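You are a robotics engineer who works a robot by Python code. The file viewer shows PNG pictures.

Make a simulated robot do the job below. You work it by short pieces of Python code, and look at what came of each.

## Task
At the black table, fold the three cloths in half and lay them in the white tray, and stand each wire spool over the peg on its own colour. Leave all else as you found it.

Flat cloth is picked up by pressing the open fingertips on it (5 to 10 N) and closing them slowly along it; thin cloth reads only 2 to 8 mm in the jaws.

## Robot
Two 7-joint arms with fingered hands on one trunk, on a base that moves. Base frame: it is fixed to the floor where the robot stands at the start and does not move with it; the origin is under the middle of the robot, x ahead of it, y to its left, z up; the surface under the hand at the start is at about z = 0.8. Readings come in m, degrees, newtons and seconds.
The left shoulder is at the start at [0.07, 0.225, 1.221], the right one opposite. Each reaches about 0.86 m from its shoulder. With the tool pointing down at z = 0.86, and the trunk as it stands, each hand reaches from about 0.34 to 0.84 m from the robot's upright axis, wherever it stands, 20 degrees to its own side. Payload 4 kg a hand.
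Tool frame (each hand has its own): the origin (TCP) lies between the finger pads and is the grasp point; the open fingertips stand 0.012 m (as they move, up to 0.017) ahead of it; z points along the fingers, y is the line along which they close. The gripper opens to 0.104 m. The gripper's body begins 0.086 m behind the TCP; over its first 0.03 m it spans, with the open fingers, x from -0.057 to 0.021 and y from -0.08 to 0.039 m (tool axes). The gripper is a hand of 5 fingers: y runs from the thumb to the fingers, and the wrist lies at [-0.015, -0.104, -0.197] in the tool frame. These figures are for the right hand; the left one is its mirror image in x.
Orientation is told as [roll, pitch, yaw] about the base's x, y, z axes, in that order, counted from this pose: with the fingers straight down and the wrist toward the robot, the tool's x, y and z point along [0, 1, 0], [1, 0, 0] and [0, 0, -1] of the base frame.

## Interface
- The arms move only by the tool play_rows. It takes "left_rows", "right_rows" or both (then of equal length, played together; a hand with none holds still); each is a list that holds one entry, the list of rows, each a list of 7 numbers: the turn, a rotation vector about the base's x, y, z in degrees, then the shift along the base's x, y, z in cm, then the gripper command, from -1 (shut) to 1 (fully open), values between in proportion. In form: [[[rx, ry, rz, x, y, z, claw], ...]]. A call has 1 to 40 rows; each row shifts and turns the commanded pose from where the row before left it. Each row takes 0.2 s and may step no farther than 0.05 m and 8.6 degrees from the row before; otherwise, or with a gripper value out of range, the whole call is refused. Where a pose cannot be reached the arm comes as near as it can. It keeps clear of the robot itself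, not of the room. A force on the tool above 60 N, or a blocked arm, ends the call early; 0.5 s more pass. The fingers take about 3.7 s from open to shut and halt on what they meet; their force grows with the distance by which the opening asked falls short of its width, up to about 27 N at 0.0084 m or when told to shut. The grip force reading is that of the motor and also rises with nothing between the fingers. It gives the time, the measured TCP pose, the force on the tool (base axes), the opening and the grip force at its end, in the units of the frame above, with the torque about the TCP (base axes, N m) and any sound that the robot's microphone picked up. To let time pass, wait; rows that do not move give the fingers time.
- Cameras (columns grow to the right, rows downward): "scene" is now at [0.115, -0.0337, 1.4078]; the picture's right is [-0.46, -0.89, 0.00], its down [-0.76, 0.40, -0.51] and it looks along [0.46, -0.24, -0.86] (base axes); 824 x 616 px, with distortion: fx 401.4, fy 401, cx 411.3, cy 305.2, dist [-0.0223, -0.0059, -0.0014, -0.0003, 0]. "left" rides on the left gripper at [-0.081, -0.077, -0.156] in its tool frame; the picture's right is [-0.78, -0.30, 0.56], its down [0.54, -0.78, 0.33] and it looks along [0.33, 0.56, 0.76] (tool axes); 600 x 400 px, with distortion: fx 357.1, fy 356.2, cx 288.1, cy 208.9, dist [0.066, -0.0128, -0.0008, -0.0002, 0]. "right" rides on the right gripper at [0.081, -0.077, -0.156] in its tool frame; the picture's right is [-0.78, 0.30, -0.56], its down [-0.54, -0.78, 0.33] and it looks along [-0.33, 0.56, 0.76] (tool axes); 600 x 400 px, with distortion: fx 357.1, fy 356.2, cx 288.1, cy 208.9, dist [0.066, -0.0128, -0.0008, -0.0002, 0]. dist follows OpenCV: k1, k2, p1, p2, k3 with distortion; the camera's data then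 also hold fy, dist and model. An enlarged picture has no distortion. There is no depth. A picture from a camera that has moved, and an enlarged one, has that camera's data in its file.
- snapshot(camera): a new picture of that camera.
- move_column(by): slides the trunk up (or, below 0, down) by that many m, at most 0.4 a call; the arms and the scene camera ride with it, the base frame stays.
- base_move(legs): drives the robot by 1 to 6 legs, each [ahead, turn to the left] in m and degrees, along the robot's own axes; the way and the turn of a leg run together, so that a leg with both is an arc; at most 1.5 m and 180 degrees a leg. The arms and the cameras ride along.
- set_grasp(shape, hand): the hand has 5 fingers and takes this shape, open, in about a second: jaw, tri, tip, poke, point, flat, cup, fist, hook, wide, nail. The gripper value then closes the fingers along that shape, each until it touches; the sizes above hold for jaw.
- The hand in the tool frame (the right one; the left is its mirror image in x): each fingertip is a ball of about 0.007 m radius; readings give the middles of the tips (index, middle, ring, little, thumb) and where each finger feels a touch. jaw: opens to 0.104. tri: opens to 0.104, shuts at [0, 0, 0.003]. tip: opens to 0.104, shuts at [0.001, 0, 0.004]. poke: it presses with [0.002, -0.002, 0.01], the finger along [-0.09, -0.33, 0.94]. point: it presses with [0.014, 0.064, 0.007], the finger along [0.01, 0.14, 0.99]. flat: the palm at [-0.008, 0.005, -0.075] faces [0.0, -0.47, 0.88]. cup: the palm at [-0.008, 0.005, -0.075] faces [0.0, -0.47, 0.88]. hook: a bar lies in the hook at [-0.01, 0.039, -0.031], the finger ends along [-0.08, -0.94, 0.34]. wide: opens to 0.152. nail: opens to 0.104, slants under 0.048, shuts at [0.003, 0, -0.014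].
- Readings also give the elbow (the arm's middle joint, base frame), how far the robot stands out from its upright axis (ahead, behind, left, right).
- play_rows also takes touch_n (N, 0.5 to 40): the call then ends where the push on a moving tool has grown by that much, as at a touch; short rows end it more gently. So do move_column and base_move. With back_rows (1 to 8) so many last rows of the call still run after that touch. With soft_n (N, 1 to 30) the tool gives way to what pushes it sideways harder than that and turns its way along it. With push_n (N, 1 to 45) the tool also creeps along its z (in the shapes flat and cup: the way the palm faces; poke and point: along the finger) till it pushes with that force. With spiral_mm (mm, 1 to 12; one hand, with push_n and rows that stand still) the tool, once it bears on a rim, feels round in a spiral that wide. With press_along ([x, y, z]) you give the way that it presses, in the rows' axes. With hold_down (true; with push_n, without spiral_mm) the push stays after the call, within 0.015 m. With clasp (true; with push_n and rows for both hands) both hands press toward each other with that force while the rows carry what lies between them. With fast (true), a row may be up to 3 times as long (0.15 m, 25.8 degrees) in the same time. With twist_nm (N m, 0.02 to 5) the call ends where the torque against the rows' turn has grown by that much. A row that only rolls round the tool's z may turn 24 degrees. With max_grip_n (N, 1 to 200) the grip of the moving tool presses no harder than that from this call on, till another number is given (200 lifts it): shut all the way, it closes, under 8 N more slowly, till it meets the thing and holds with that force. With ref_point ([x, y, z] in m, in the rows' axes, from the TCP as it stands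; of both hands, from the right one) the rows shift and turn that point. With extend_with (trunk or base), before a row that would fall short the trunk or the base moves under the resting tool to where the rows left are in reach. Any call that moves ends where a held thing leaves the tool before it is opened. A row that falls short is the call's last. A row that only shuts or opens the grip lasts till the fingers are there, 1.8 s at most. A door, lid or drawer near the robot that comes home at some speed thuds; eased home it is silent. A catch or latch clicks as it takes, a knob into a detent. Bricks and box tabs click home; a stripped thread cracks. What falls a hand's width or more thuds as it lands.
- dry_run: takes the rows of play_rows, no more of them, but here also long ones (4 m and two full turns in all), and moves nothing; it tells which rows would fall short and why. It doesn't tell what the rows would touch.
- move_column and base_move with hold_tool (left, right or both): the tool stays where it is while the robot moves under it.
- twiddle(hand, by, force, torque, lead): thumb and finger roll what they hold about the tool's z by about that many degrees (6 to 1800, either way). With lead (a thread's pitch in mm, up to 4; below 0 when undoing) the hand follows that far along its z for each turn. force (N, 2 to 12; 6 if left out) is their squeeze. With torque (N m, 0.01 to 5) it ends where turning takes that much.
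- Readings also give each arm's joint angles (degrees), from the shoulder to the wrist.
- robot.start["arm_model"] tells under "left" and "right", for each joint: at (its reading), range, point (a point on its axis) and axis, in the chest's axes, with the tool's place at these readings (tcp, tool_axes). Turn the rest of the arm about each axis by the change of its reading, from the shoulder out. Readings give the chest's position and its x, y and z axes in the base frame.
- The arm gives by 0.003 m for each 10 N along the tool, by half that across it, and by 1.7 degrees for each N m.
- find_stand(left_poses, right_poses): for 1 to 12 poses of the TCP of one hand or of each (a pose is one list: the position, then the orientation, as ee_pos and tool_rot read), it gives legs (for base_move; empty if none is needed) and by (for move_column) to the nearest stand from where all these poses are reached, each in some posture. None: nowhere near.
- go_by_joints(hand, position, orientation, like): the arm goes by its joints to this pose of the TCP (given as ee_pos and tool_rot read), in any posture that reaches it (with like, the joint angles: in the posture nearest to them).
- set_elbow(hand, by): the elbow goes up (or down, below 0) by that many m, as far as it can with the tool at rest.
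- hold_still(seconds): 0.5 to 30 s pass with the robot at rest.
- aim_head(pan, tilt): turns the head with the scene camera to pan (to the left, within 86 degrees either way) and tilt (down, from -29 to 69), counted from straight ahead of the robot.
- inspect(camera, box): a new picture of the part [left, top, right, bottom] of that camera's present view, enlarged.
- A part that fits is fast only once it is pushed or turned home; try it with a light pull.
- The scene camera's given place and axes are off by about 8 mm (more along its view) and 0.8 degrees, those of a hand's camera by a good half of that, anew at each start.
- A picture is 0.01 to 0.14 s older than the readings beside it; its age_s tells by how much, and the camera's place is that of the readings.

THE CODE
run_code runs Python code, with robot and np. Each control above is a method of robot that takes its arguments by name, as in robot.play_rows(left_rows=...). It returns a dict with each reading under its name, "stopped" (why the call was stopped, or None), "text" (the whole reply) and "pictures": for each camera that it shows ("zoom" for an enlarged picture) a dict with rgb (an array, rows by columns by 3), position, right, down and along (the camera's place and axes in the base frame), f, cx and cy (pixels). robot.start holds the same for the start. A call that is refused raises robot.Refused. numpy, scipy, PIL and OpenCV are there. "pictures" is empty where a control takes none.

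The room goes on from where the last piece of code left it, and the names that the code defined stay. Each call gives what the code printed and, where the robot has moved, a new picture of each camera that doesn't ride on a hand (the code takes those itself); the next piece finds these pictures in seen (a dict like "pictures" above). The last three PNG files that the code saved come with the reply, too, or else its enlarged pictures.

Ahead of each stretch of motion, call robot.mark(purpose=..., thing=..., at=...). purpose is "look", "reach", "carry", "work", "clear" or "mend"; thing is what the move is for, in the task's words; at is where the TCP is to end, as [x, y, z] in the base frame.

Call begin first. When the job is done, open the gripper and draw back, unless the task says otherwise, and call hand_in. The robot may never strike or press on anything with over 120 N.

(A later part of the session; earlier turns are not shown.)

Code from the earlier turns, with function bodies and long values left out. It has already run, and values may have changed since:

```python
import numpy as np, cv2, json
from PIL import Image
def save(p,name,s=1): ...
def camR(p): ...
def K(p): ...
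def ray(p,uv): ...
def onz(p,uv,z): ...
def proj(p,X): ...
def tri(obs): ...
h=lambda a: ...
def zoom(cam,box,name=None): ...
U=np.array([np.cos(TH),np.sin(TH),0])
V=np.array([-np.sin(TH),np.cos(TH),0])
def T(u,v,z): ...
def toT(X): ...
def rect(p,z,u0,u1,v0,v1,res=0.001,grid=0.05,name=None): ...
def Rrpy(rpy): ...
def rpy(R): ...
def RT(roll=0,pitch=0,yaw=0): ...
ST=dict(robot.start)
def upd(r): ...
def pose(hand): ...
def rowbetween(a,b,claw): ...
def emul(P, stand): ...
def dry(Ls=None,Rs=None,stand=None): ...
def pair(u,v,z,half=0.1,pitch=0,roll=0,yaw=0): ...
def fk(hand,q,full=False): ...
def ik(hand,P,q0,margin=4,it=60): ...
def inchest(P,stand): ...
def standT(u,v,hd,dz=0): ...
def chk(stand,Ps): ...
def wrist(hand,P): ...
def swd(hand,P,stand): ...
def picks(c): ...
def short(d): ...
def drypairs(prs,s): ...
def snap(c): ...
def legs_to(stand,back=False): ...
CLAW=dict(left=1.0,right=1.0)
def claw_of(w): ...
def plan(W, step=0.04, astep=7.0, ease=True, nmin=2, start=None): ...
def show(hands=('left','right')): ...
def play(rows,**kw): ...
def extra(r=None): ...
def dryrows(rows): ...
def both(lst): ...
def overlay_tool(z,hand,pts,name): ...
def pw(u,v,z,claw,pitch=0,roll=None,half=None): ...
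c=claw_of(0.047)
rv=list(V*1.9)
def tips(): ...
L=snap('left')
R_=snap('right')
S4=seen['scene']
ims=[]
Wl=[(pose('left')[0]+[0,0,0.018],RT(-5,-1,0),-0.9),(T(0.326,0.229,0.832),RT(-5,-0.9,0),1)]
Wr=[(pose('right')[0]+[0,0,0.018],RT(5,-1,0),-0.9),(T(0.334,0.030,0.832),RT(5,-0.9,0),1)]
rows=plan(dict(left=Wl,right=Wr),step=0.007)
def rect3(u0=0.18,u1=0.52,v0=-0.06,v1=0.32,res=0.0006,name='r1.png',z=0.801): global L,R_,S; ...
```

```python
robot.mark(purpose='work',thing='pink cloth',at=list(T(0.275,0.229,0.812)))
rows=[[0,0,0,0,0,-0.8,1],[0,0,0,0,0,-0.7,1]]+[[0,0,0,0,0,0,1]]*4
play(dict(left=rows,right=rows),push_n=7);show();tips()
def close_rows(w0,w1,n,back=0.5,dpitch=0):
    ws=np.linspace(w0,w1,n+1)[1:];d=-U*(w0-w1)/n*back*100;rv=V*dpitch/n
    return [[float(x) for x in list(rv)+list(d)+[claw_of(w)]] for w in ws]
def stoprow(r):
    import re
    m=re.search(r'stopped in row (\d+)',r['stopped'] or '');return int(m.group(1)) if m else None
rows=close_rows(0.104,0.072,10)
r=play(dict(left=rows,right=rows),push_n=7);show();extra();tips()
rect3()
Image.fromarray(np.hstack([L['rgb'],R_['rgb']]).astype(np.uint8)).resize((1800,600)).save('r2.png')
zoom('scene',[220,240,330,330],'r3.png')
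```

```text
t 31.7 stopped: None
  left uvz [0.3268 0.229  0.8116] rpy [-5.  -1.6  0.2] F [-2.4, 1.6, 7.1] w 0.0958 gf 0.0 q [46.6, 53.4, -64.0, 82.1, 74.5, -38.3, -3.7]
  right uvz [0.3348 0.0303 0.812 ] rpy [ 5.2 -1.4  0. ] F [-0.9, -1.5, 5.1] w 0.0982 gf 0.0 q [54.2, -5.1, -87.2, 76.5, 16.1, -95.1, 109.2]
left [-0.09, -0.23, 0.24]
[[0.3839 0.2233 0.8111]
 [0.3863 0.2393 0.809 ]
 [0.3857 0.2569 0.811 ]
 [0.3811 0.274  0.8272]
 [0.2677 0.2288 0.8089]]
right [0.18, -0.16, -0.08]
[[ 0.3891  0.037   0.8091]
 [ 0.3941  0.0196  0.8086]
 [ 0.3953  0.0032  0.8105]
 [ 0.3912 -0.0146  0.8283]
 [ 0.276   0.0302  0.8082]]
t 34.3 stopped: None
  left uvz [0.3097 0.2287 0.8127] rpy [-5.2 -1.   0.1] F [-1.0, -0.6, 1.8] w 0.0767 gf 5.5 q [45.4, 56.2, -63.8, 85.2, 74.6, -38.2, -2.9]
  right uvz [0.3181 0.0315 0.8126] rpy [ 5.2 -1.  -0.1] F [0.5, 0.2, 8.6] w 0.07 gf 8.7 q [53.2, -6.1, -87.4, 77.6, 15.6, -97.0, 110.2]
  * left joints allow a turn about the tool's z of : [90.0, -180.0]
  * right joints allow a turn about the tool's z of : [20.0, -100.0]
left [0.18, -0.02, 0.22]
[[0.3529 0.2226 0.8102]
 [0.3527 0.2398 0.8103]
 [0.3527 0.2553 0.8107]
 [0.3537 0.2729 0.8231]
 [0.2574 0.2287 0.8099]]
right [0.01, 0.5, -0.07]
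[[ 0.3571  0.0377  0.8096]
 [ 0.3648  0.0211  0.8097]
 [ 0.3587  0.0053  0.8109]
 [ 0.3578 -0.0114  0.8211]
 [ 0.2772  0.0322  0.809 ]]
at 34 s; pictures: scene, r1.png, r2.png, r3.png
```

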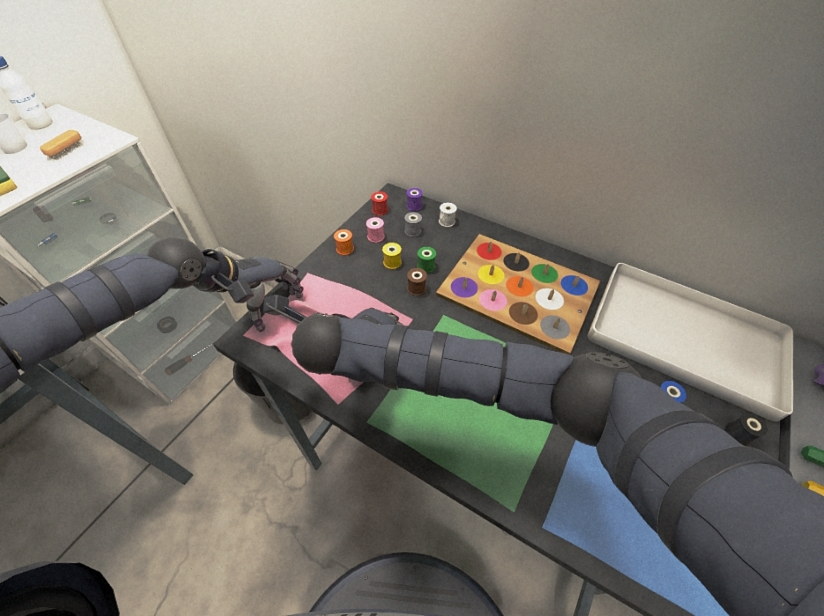

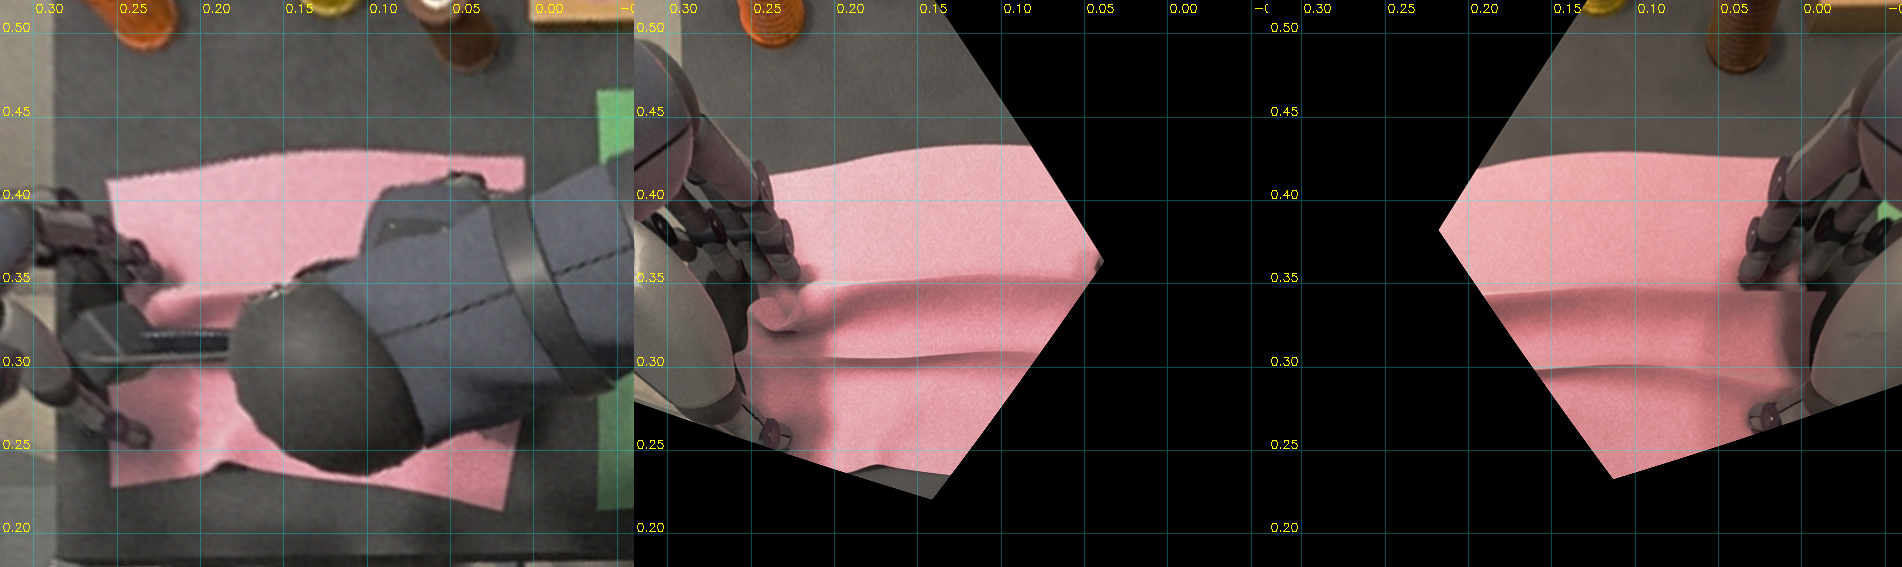

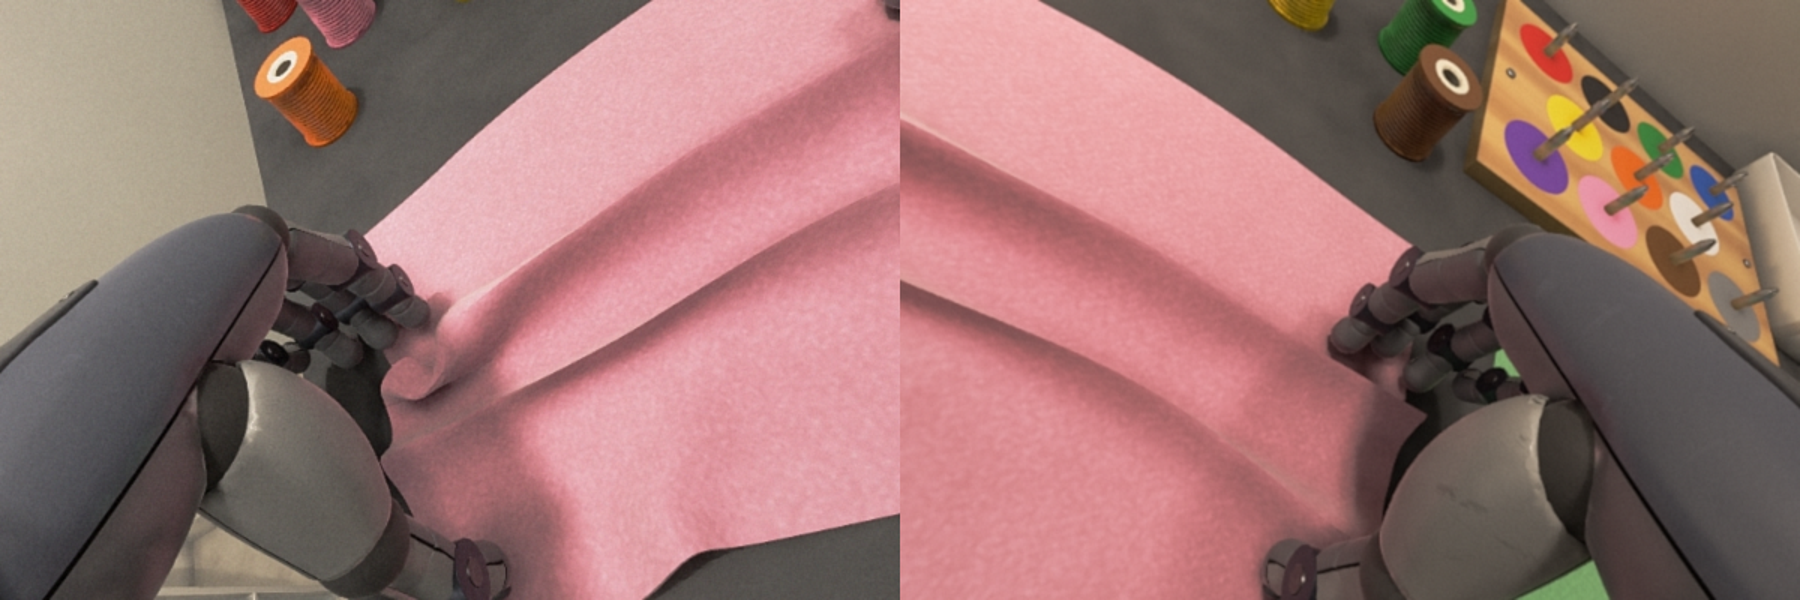

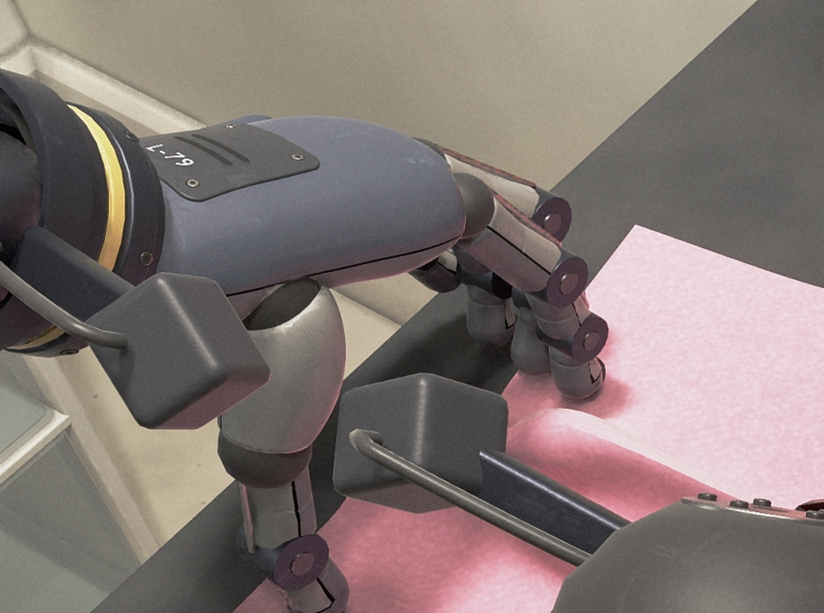

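```python
CLAW.update(left=claw_of(0.072),right=claw_of(0.072))
n=7
rl=[[float(x) for x in list(V*1.6)+[0,0,0,claw_of(0.072)]]]
ws=np.linspace(0.072,0.051,n+1)[1:]
rl+=[[float(x) for x in [0,0,0]+list(U*0.95/n)+[claw_of(w)]] for w in ws]
rr=[[0,0,0,0,0,0,claw_of(0.072)]]+close_rows(0.072,0.051,n,back=0.45)
r=play(dict(left=rl,right=rr),push_n=6);show();extra();tips()
rect3()
Image.fromarray(np.hstack([L['rgb'],R_['rgb']]).astype(np.uint8)).resize((1800,600)).save('r2.png')
zoom('scene',[220,250,330,340],'r3.png')
```

```text
t 36.4 stopped: None
  left uvz [0.3217 0.2284 0.8129] rpy [-4.8  0.1  0.1] F [2.4, -0.2, 4.5] w 0.0368 gf 4.4 q [46.9, 54.0, -64.0, 83.0, 73.9, -40.3, -2.7]
  right uvz [0.3109 0.0308 0.8128] rpy [ 5.2 -1.  -0.3] F [3.9, -0.4, 7.2] w 0.0436 gf 0.0 q [52.7, -6.6, -87.5, 78.1, 15.1, -98.1, 110.7]
  * left joints allow a turn about the tool's z of : [80.0, -170.0]
  * right joints allow a turn about the tool's z of : [20.0, -100.0]
left [0.08, -0.36, 0.26]
[[0.3448 0.2217 0.8106]
 [0.3513 0.2389 0.8089]
 [0.3472 0.2554 0.8103]
 [0.3499 0.2725 0.8208]
 [0.3094 0.2275 0.8131]]
right [0.29, 0.42, -0.05]
[[ 0.3423  0.0365  0.8104]
 [ 0.3427  0.0204  0.8096]
 [ 0.3429  0.0033  0.8109]
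 [ 0.3459 -0.013   0.8215]
 [ 0.2835  0.0309  0.809 ]]
at 37 s; pictures: scene, r1.png, r2.png, r3.png
```

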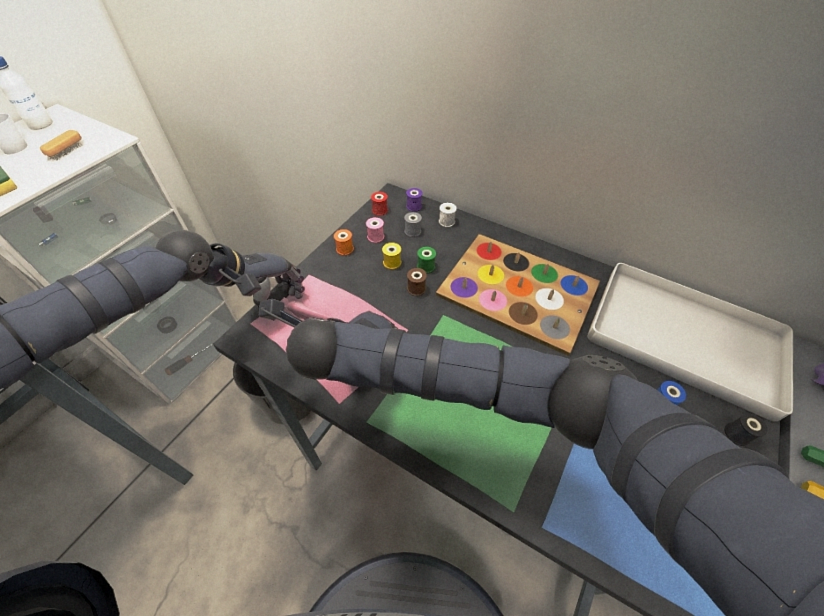

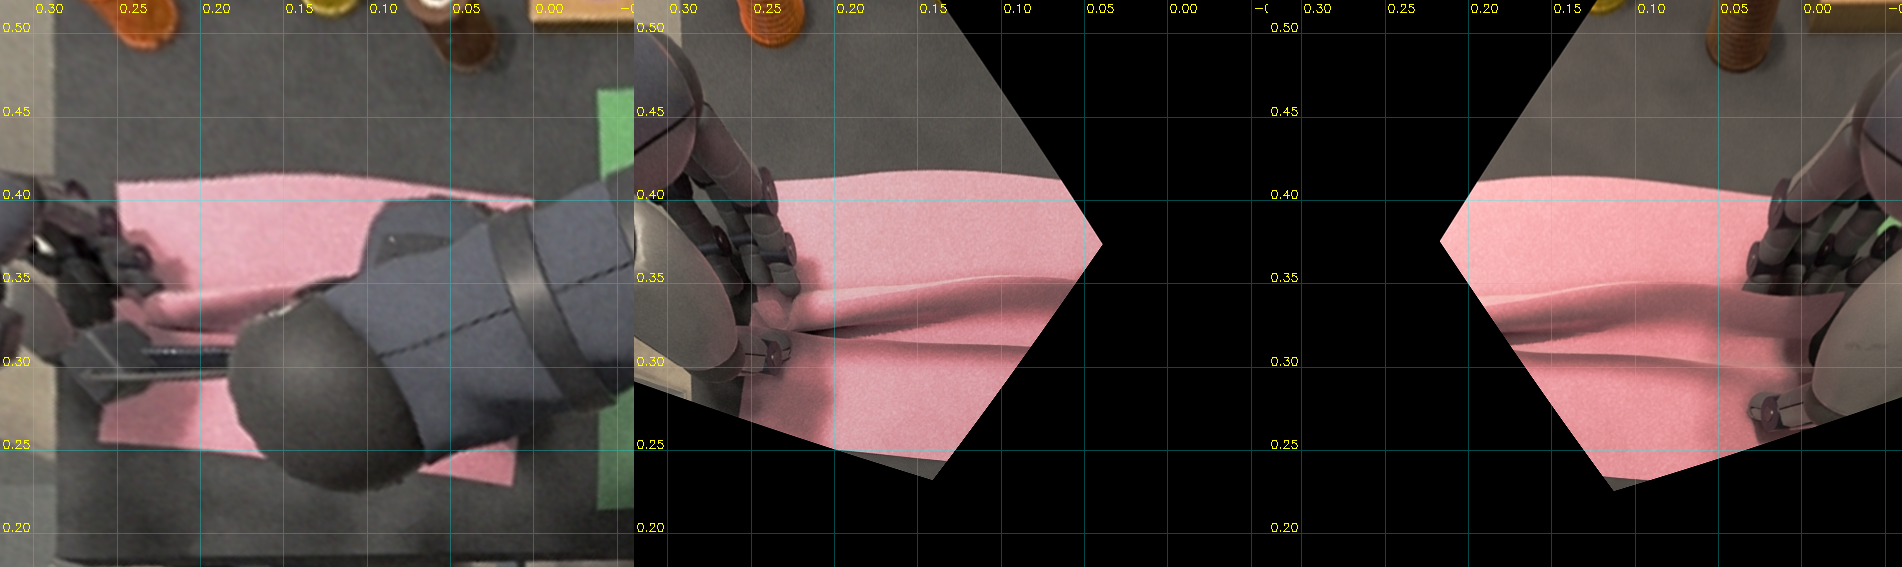

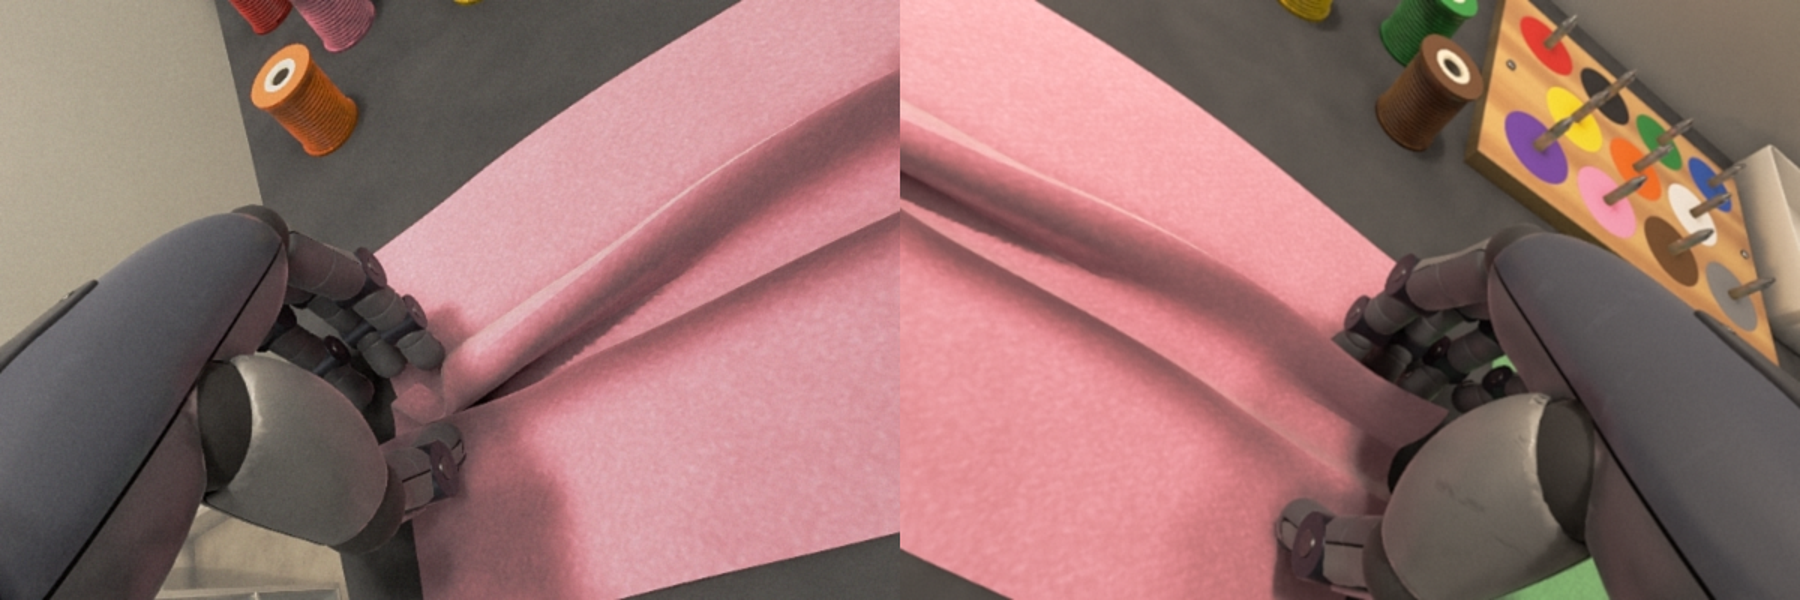

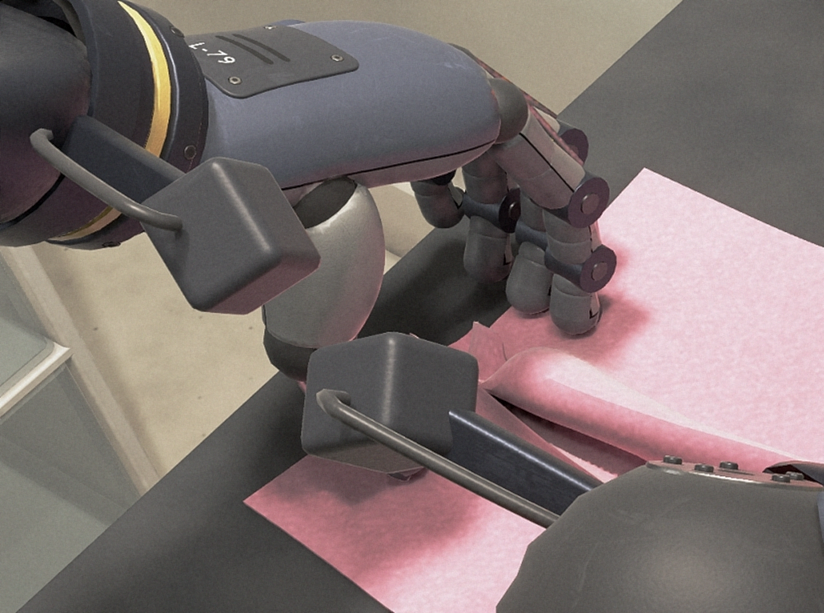

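```python
zoom('left',[220,190,380,350],'a.png')
zoom('right',[230,190,390,390],'b.png')
print(ST['left_fingertips'],ST['right_fingertips'])
```

```text
[[-0.0065, 0.0231, 0.0028], [0.0108, 0.0297, 0.0031], [0.0271, 0.0256, 0.0003], [0.0432, 0.0283, -0.0116], [-0.0009, -0.0123, -0.0001]] [[0.0056, 0.0313, 0.0035], [-0.0105, 0.0318, 0.0028], [-0.0274, 0.0321, 0.0], [-0.0427, 0.0353, -0.012], [-0.0003, -0.0275, 0.0033]]
at 37 s; pictures: a.png, b.png
```

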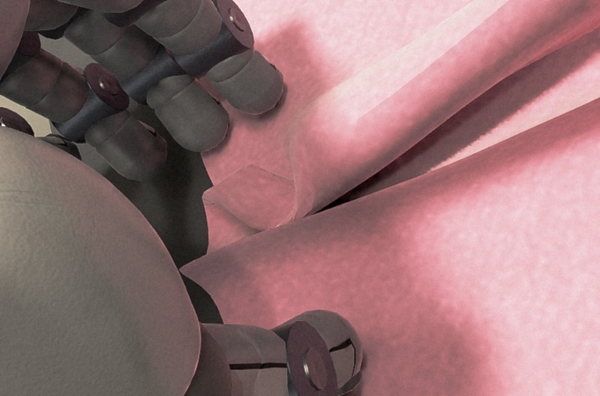

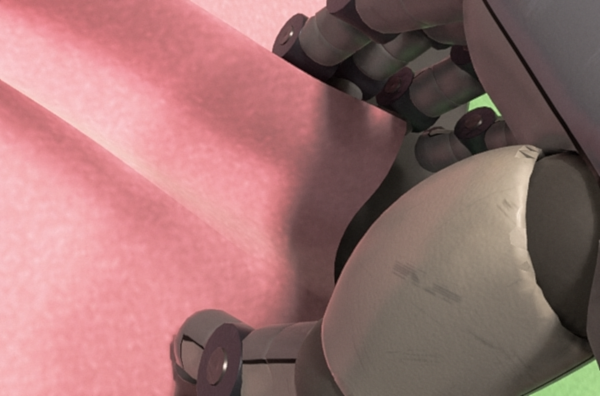

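```python
upd(robot.hold_still(seconds=0.5));show();tips()
rect3()
zoom('scene',[250,265,330,335],'r3.png')
```

```text
t 37.7 stopped: None
  left uvz [0.3206 0.2283 0.8129] rpy [-4.9  0.3  0. ] F [-2.0, -1.7, 5.9] w 0.0498 gf 0.1 q [47.0, 53.9, -64.0, 83.0, 74.1, -40.6, -2.9]
  right uvz [0.3102 0.0311 0.8124] rpy [ 5.2 -1.1 -0.2] F [2.8, 0.8, 5.2] w 0.0451 gf 3.9 q [52.7, -6.7, -87.6, 78.0, 15.1, -98.0, 110.7]
left [0.1, -0.18, 0.28]
[[0.3524 0.2217 0.8095]
 [0.3518 0.2387 0.8085]
 [0.3534 0.2563 0.8104]
 [0.3551 0.2724 0.8208]
 [0.2882 0.228  0.8104]]
right [0.01, 0.1, 0.14]
[[ 0.3357  0.0371  0.8105]
 [ 0.3429  0.0209  0.8086]
 [ 0.336   0.0048  0.8107]
 [ 0.338  -0.013   0.821 ]
 [ 0.2842  0.0317  0.8104]]
at 38 s; pictures: scene, r1.png, r3.png
```

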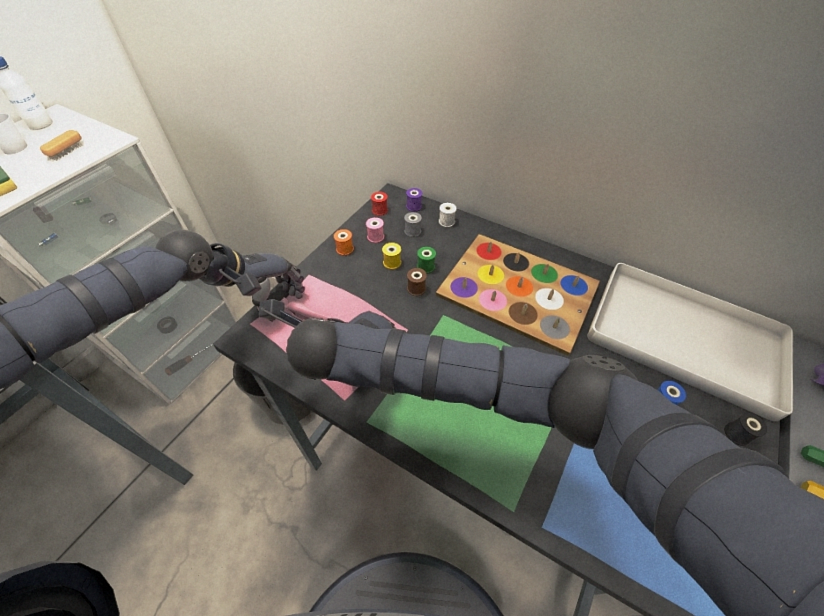

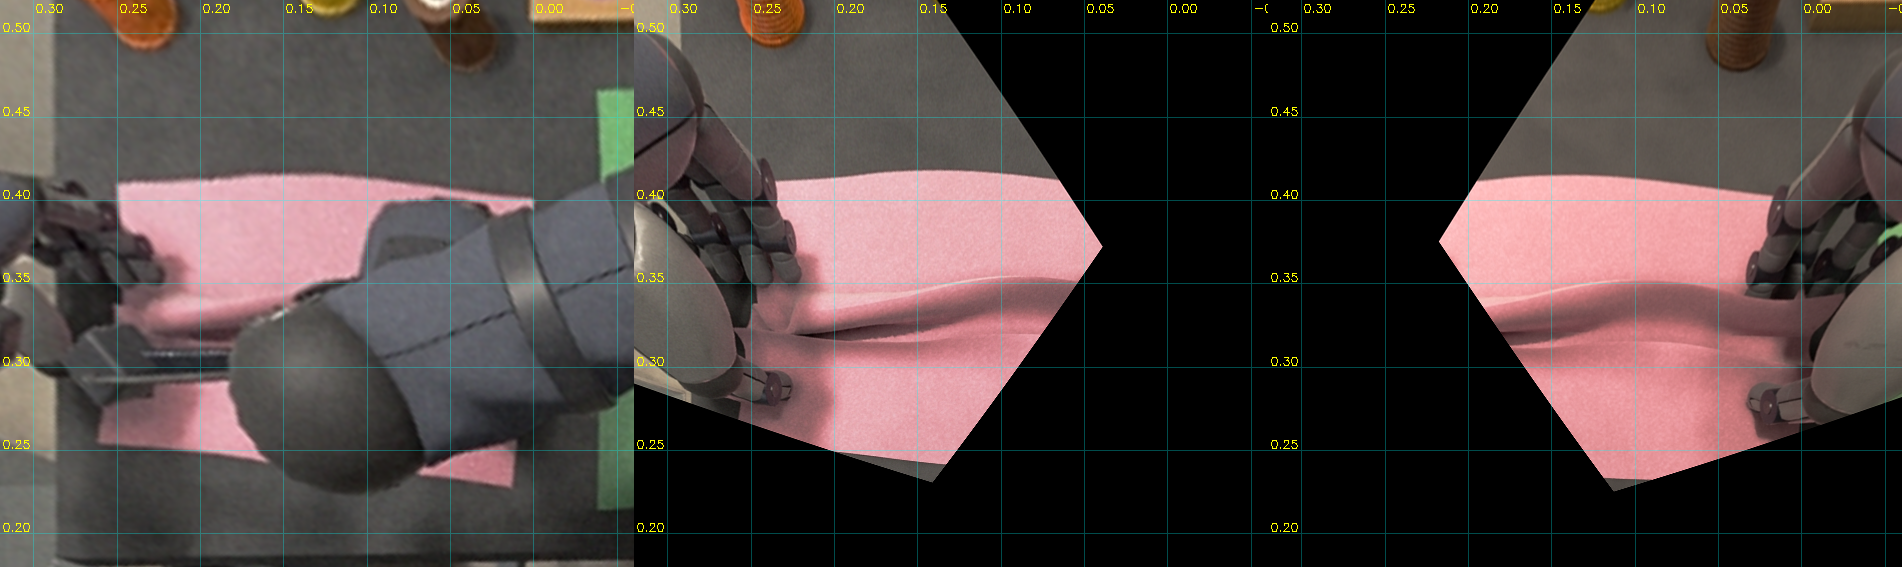

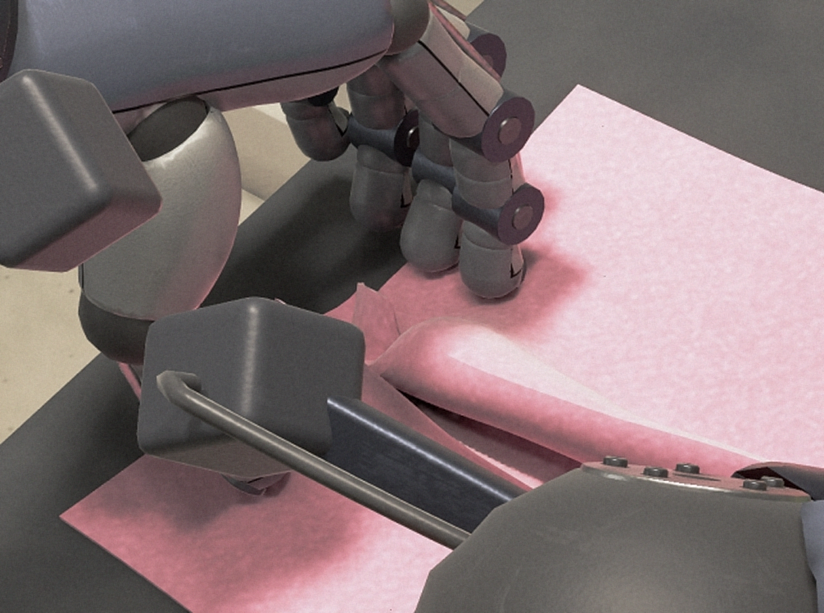

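```python
n=13
ws=np.linspace(0.051,0.0,n+1)[1:]
rl=[[float(x) for x in list(V*(-1.4 if i==0 else 0))+[0,0,0,claw_of(w)]] for i,w in enumerate(ws)]+[[0,0,0,0,0,0,-1]]*2
rr=[[float(x) for x in list(V*(-0.4 if i==0 else 0))+[0,0,0,claw_of(w)]] for i,w in enumerate(ws)]+[[0,0,0,0,0,0,-1]]*2
def play_through(rows,tries=6,**kw):
    # plays on after a 'left the tool' stop, which the cloth sets off while it is gathered
    for t in range(tries):
        r=play(rows,**kw)
        k=stoprow(r)
        if not r['stopped'] or 'left the tool' not in r['stopped']: return r
        print('stop',r['stopped'][:40],ST['left_grip_width'],ST['right_grip_width'])
        rows={hd:rw[k:] for hd,rw in rows.items()}
        if not len(next(iter(rows.values()))): return r
    return r
r=play_through(dict(left=rl,right=rr),push_n=5);show();extra();tips()
def look2(box=None):
    global L,R_
    L=snap('left');R_=snap('right')
    Image.fromarray(np.hstack([L['rgb'],R_['rgb']]).astype(np.uint8)).resize((1800,600),Image.LANCZOS).save('r2.png')
    if box: zoom('scene',box,'r3.png')
rect3();look2([240,255,340,345])
```

```text
t 43.6 stopped: None
  left uvz [0.3226 0.2283 0.8131] rpy [-4.9 -1.1  0. ] F [2.3, -1.6, 5.8] w 0.0092 gf 27.0 q [46.2, 54.3, -63.6, 83.4, 74.1, -38.9, -3.2]
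  right uvz [0.3102 0.0314 0.8124] rpy [ 5.4 -1.2 -0.1] F [3.0, 1.9, 4.7] w 0.0094 gf 26.9 q [52.5, -6.6, -87.6, 78.3, 14.6, -98.0, 110.8]
  * left_mean force : [2.48, -1.15, 4.97]
  * right_mean force : [2.51, -0.24, 4.97]
  * left joints allow a turn about the tool's z of : [80.0, -180.0]
  * right joints allow a turn about the tool's z of : [20.0, -100.0]
left [0.1, -0.15, 0.16]
[[0.3357 0.2241 0.8095]
 [0.3388 0.2389 0.8085]
 [0.3322 0.2549 0.8104]
 [0.3341 0.2704 0.8217]
 [0.3212 0.229  0.8132]]
right [0.29, 0.33, -0.03]
[[ 0.323   0.0349  0.8089]
 [ 0.323   0.021   0.8093]
 [ 0.3191  0.0046  0.8093]
 [ 0.3207 -0.0112  0.8218]
 [ 0.3094  0.0315  0.8127]]
at 44 s; pictures: scene, r1.png, r2.png, r3.png
```

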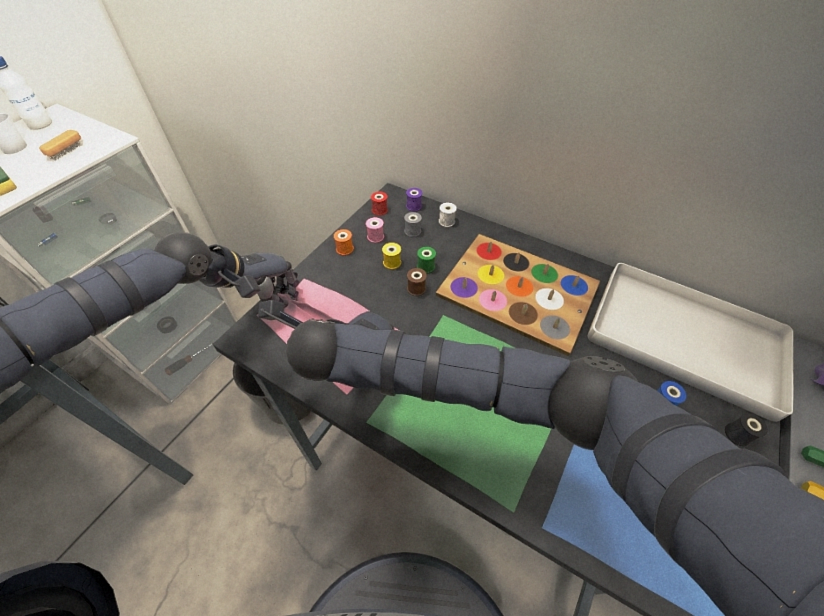

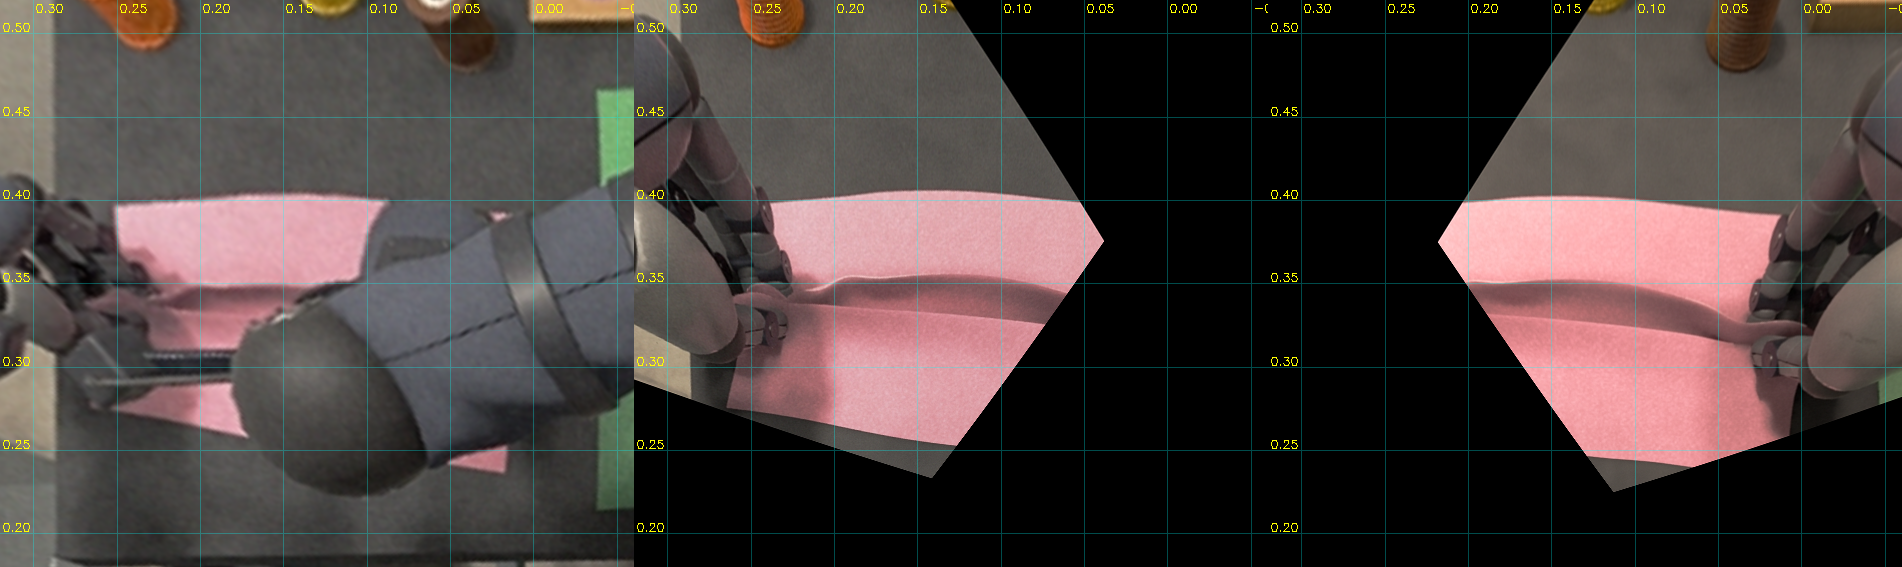

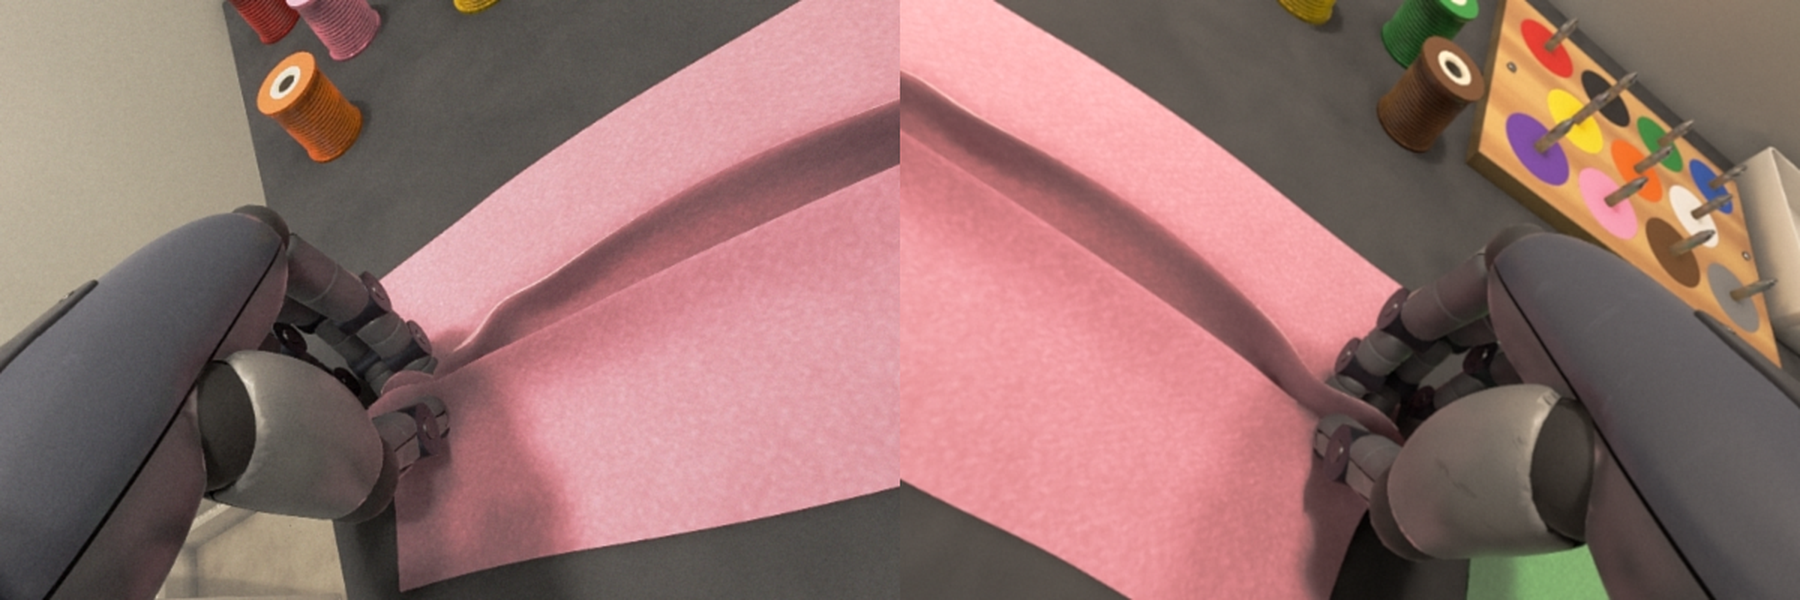

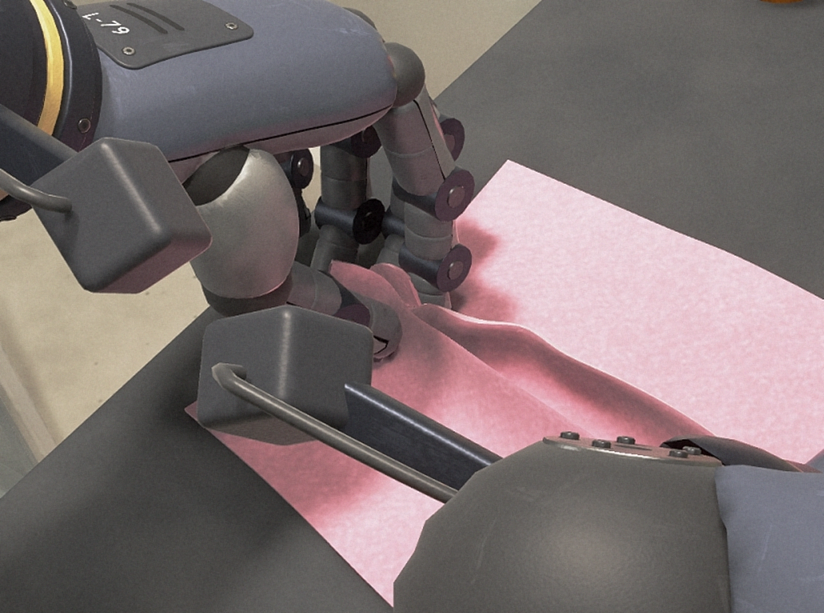

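```python
robot.mark(purpose='mend',thing='pink cloth',at=list(T(0.278,0.228,0.812)))
n=24
ws=np.linspace(0.008,0.104,n+1)[1:]
rl=[[float(x) for x in list(V*(-0.6 if i==0 else 0))+list(-U*(4.4/(n-2) if i>=2 else 0))+[claw_of(w)]] for i,w in enumerate(ws)]+[[0,0,0,0,0,0,1]]
rr=[[float(x) for x in list(V*(-0.3 if i==0 else 0))+list(U*(0.6/(n-2) if i>=2 else 0))+[claw_of(w)]] for i,w in enumerate(ws)]+[[0,0,0,0,0,0,1]]
r=play_through(dict(left=rl,right=rr),push_n=5);show();extra();tips()
rect3();look2([220,250,340,360])
```

```text
t 49.4 stopped: None
  left uvz [0.2753 0.2279 0.8103] rpy [-4.8 -1.6 -0.2] F [-0.4, -0.7, 3.7] w 0.0982 gf 0.0 q [41.1, 61.7, -62.9, 91.1, 74.2, -35.0, -2.1]
  right uvz [0.3147 0.0312 0.8118] rpy [ 5.1 -1.8 -0.3] F [-3.2, -0.1, 6.0] w 0.0985 gf 0.1 q [52.6, -6.6, -87.5, 77.5, 14.3, -97.8, 110.4]
  * left joints allow a turn about the tool's z of : [150.0, -180.0]
  * right joints allow a turn about the tool's z of : [20.0, -100.0]
left [0.36, -0.07, 0.27]
[[0.3348 0.2216 0.8092]
 [0.338  0.2385 0.8085]
 [0.336  0.2561 0.809 ]
 [0.3291 0.2713 0.8253]
 [0.2118 0.2277 0.8087]]
right [-0.07, 0.04, -0.27]
[[ 0.3732  0.0372  0.8106]
 [ 0.3726  0.0201  0.8088]
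 [ 0.3746  0.0024  0.8112]
 [ 0.3714 -0.0136  0.8289]
 [ 0.255   0.032   0.8086]]
at 49 s; pictures: scene, r1.png, r2.png, r3.png
```

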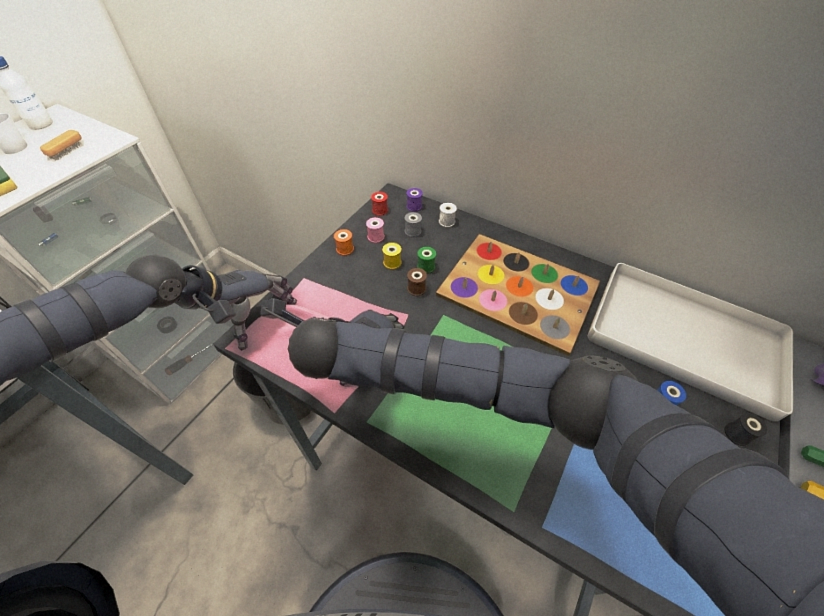

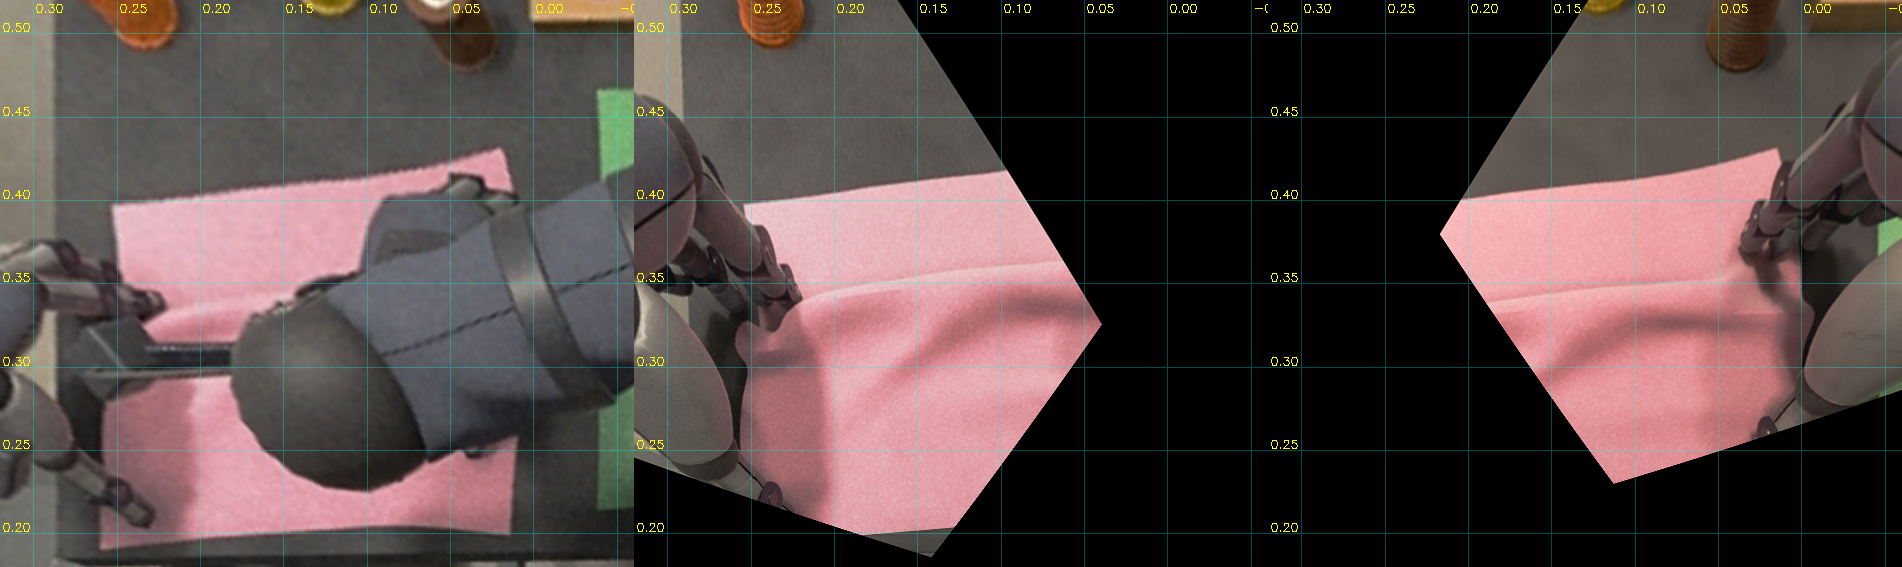

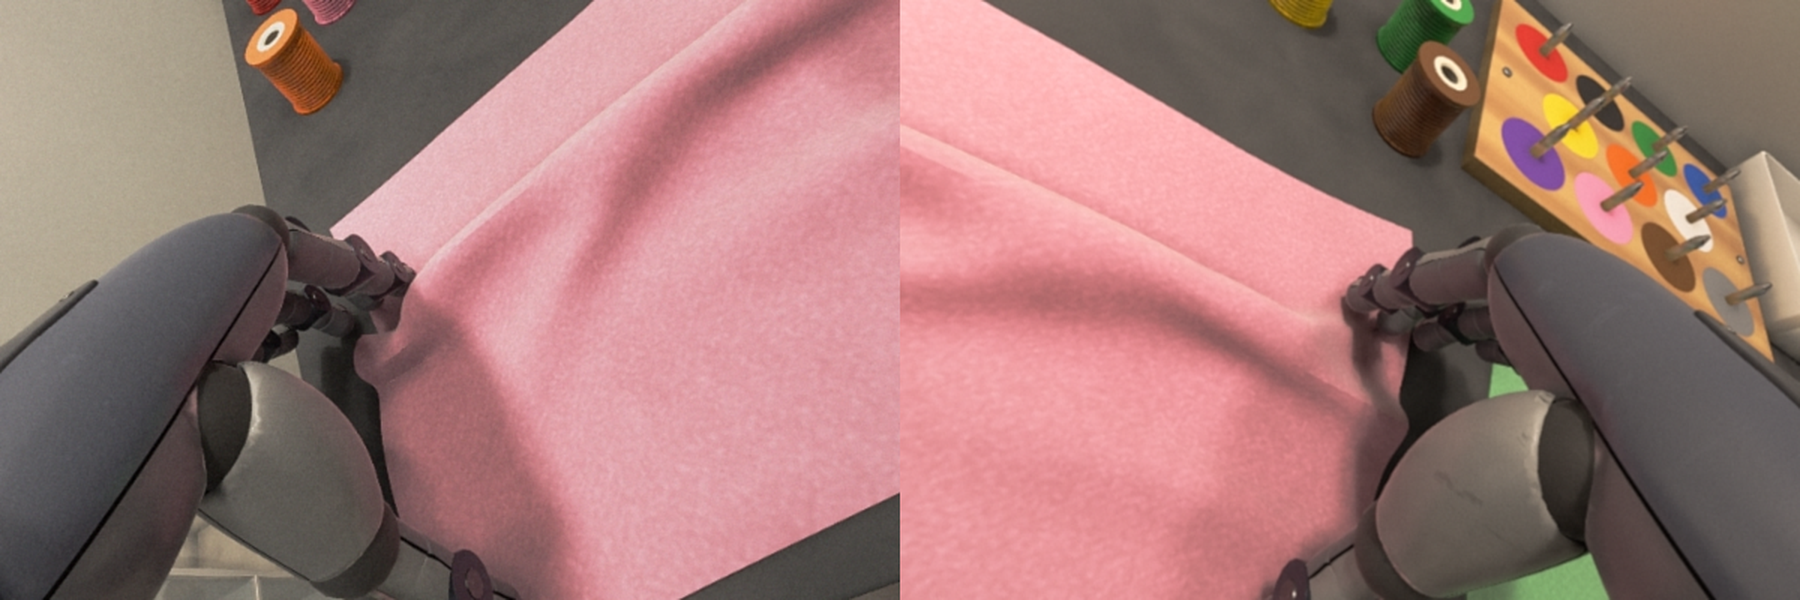

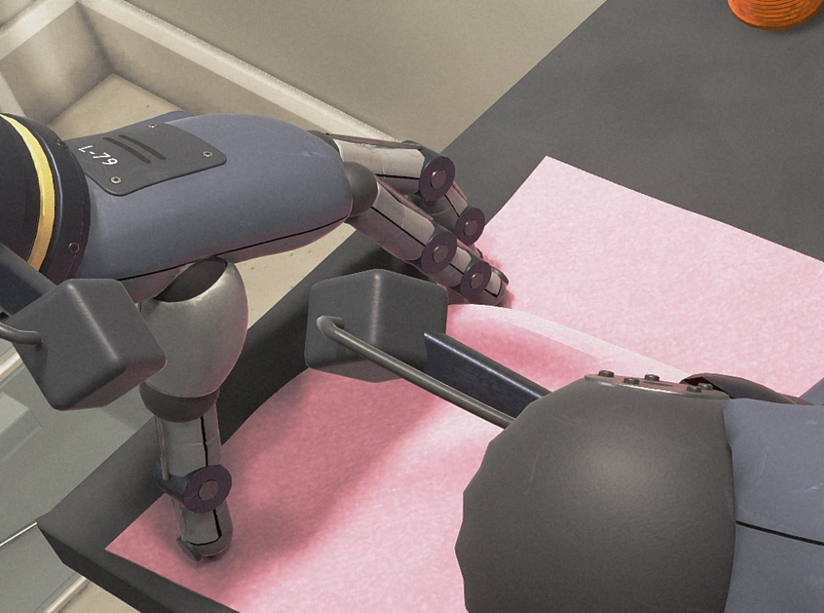

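```python
robot.mark(purpose='mend',thing='pink cloth',at=list(T(0.35,0.229,0.815)))
n=12
def fl(x): return [float(a) for a in x]
rl=[fl(list(V*3.6)+[0,0,0.37,1])]+[fl([0,0,0]+list((U*7.5+V*0.3)/n)+[1]) for i in range(n)]
rr=[fl(list(V*3.8)+[0,0,0.39,1])]+[fl([0,0,0]+list((U*3.8-V*0.6)/n)+[1]) for i in range(n)]
r=play_through(dict(left=rl,right=rr),push_n=4);show();extra();tips()
rect3();look2([220,240,340,360])
```

```text
t 52.5 stopped: None
  left uvz [0.3488 0.2308 0.8156] rpy [-5.1  1.8 -0.1] F [-4.0, 0.6, 5.2] w 0.0982 gf 0.1 q [49.7, 48.3, -62.8, 76.2, 74.4, -44.8, -5.4]
  right uvz [0.3528 0.0259 0.8154] rpy [ 4.9  2.  -0.1] F [-2.4, 0.1, 2.4] w 0.0983 gf 0.0 q [54.1, -3.1, -83.0, 76.1, 18.1, -93.5, 105.0]
  * left joints allow a turn about the tool's z of : [60.0, -150.0]
  * right joints allow a turn about the tool's z of : [30.0, -90.0]
left [-0.15, -0.2, 0.15]
[[0.4081 0.2246 0.811 ]
 [0.4057 0.2412 0.8087]
 [0.4092 0.2591 0.8106]
 [0.4035 0.2747 0.8269]
 [0.2894 0.231  0.8155]]
right [0.17, 0.04, -0.2]
[[ 0.4111  0.0321  0.8103]
 [ 0.4123  0.015   0.8088]
 [ 0.4126 -0.0027  0.811 ]
 [ 0.4106 -0.0186  0.8288]
 [ 0.293   0.0265  0.8161]]
at 53 s; pictures: scene, r1.png, r2.png, r3.png
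```

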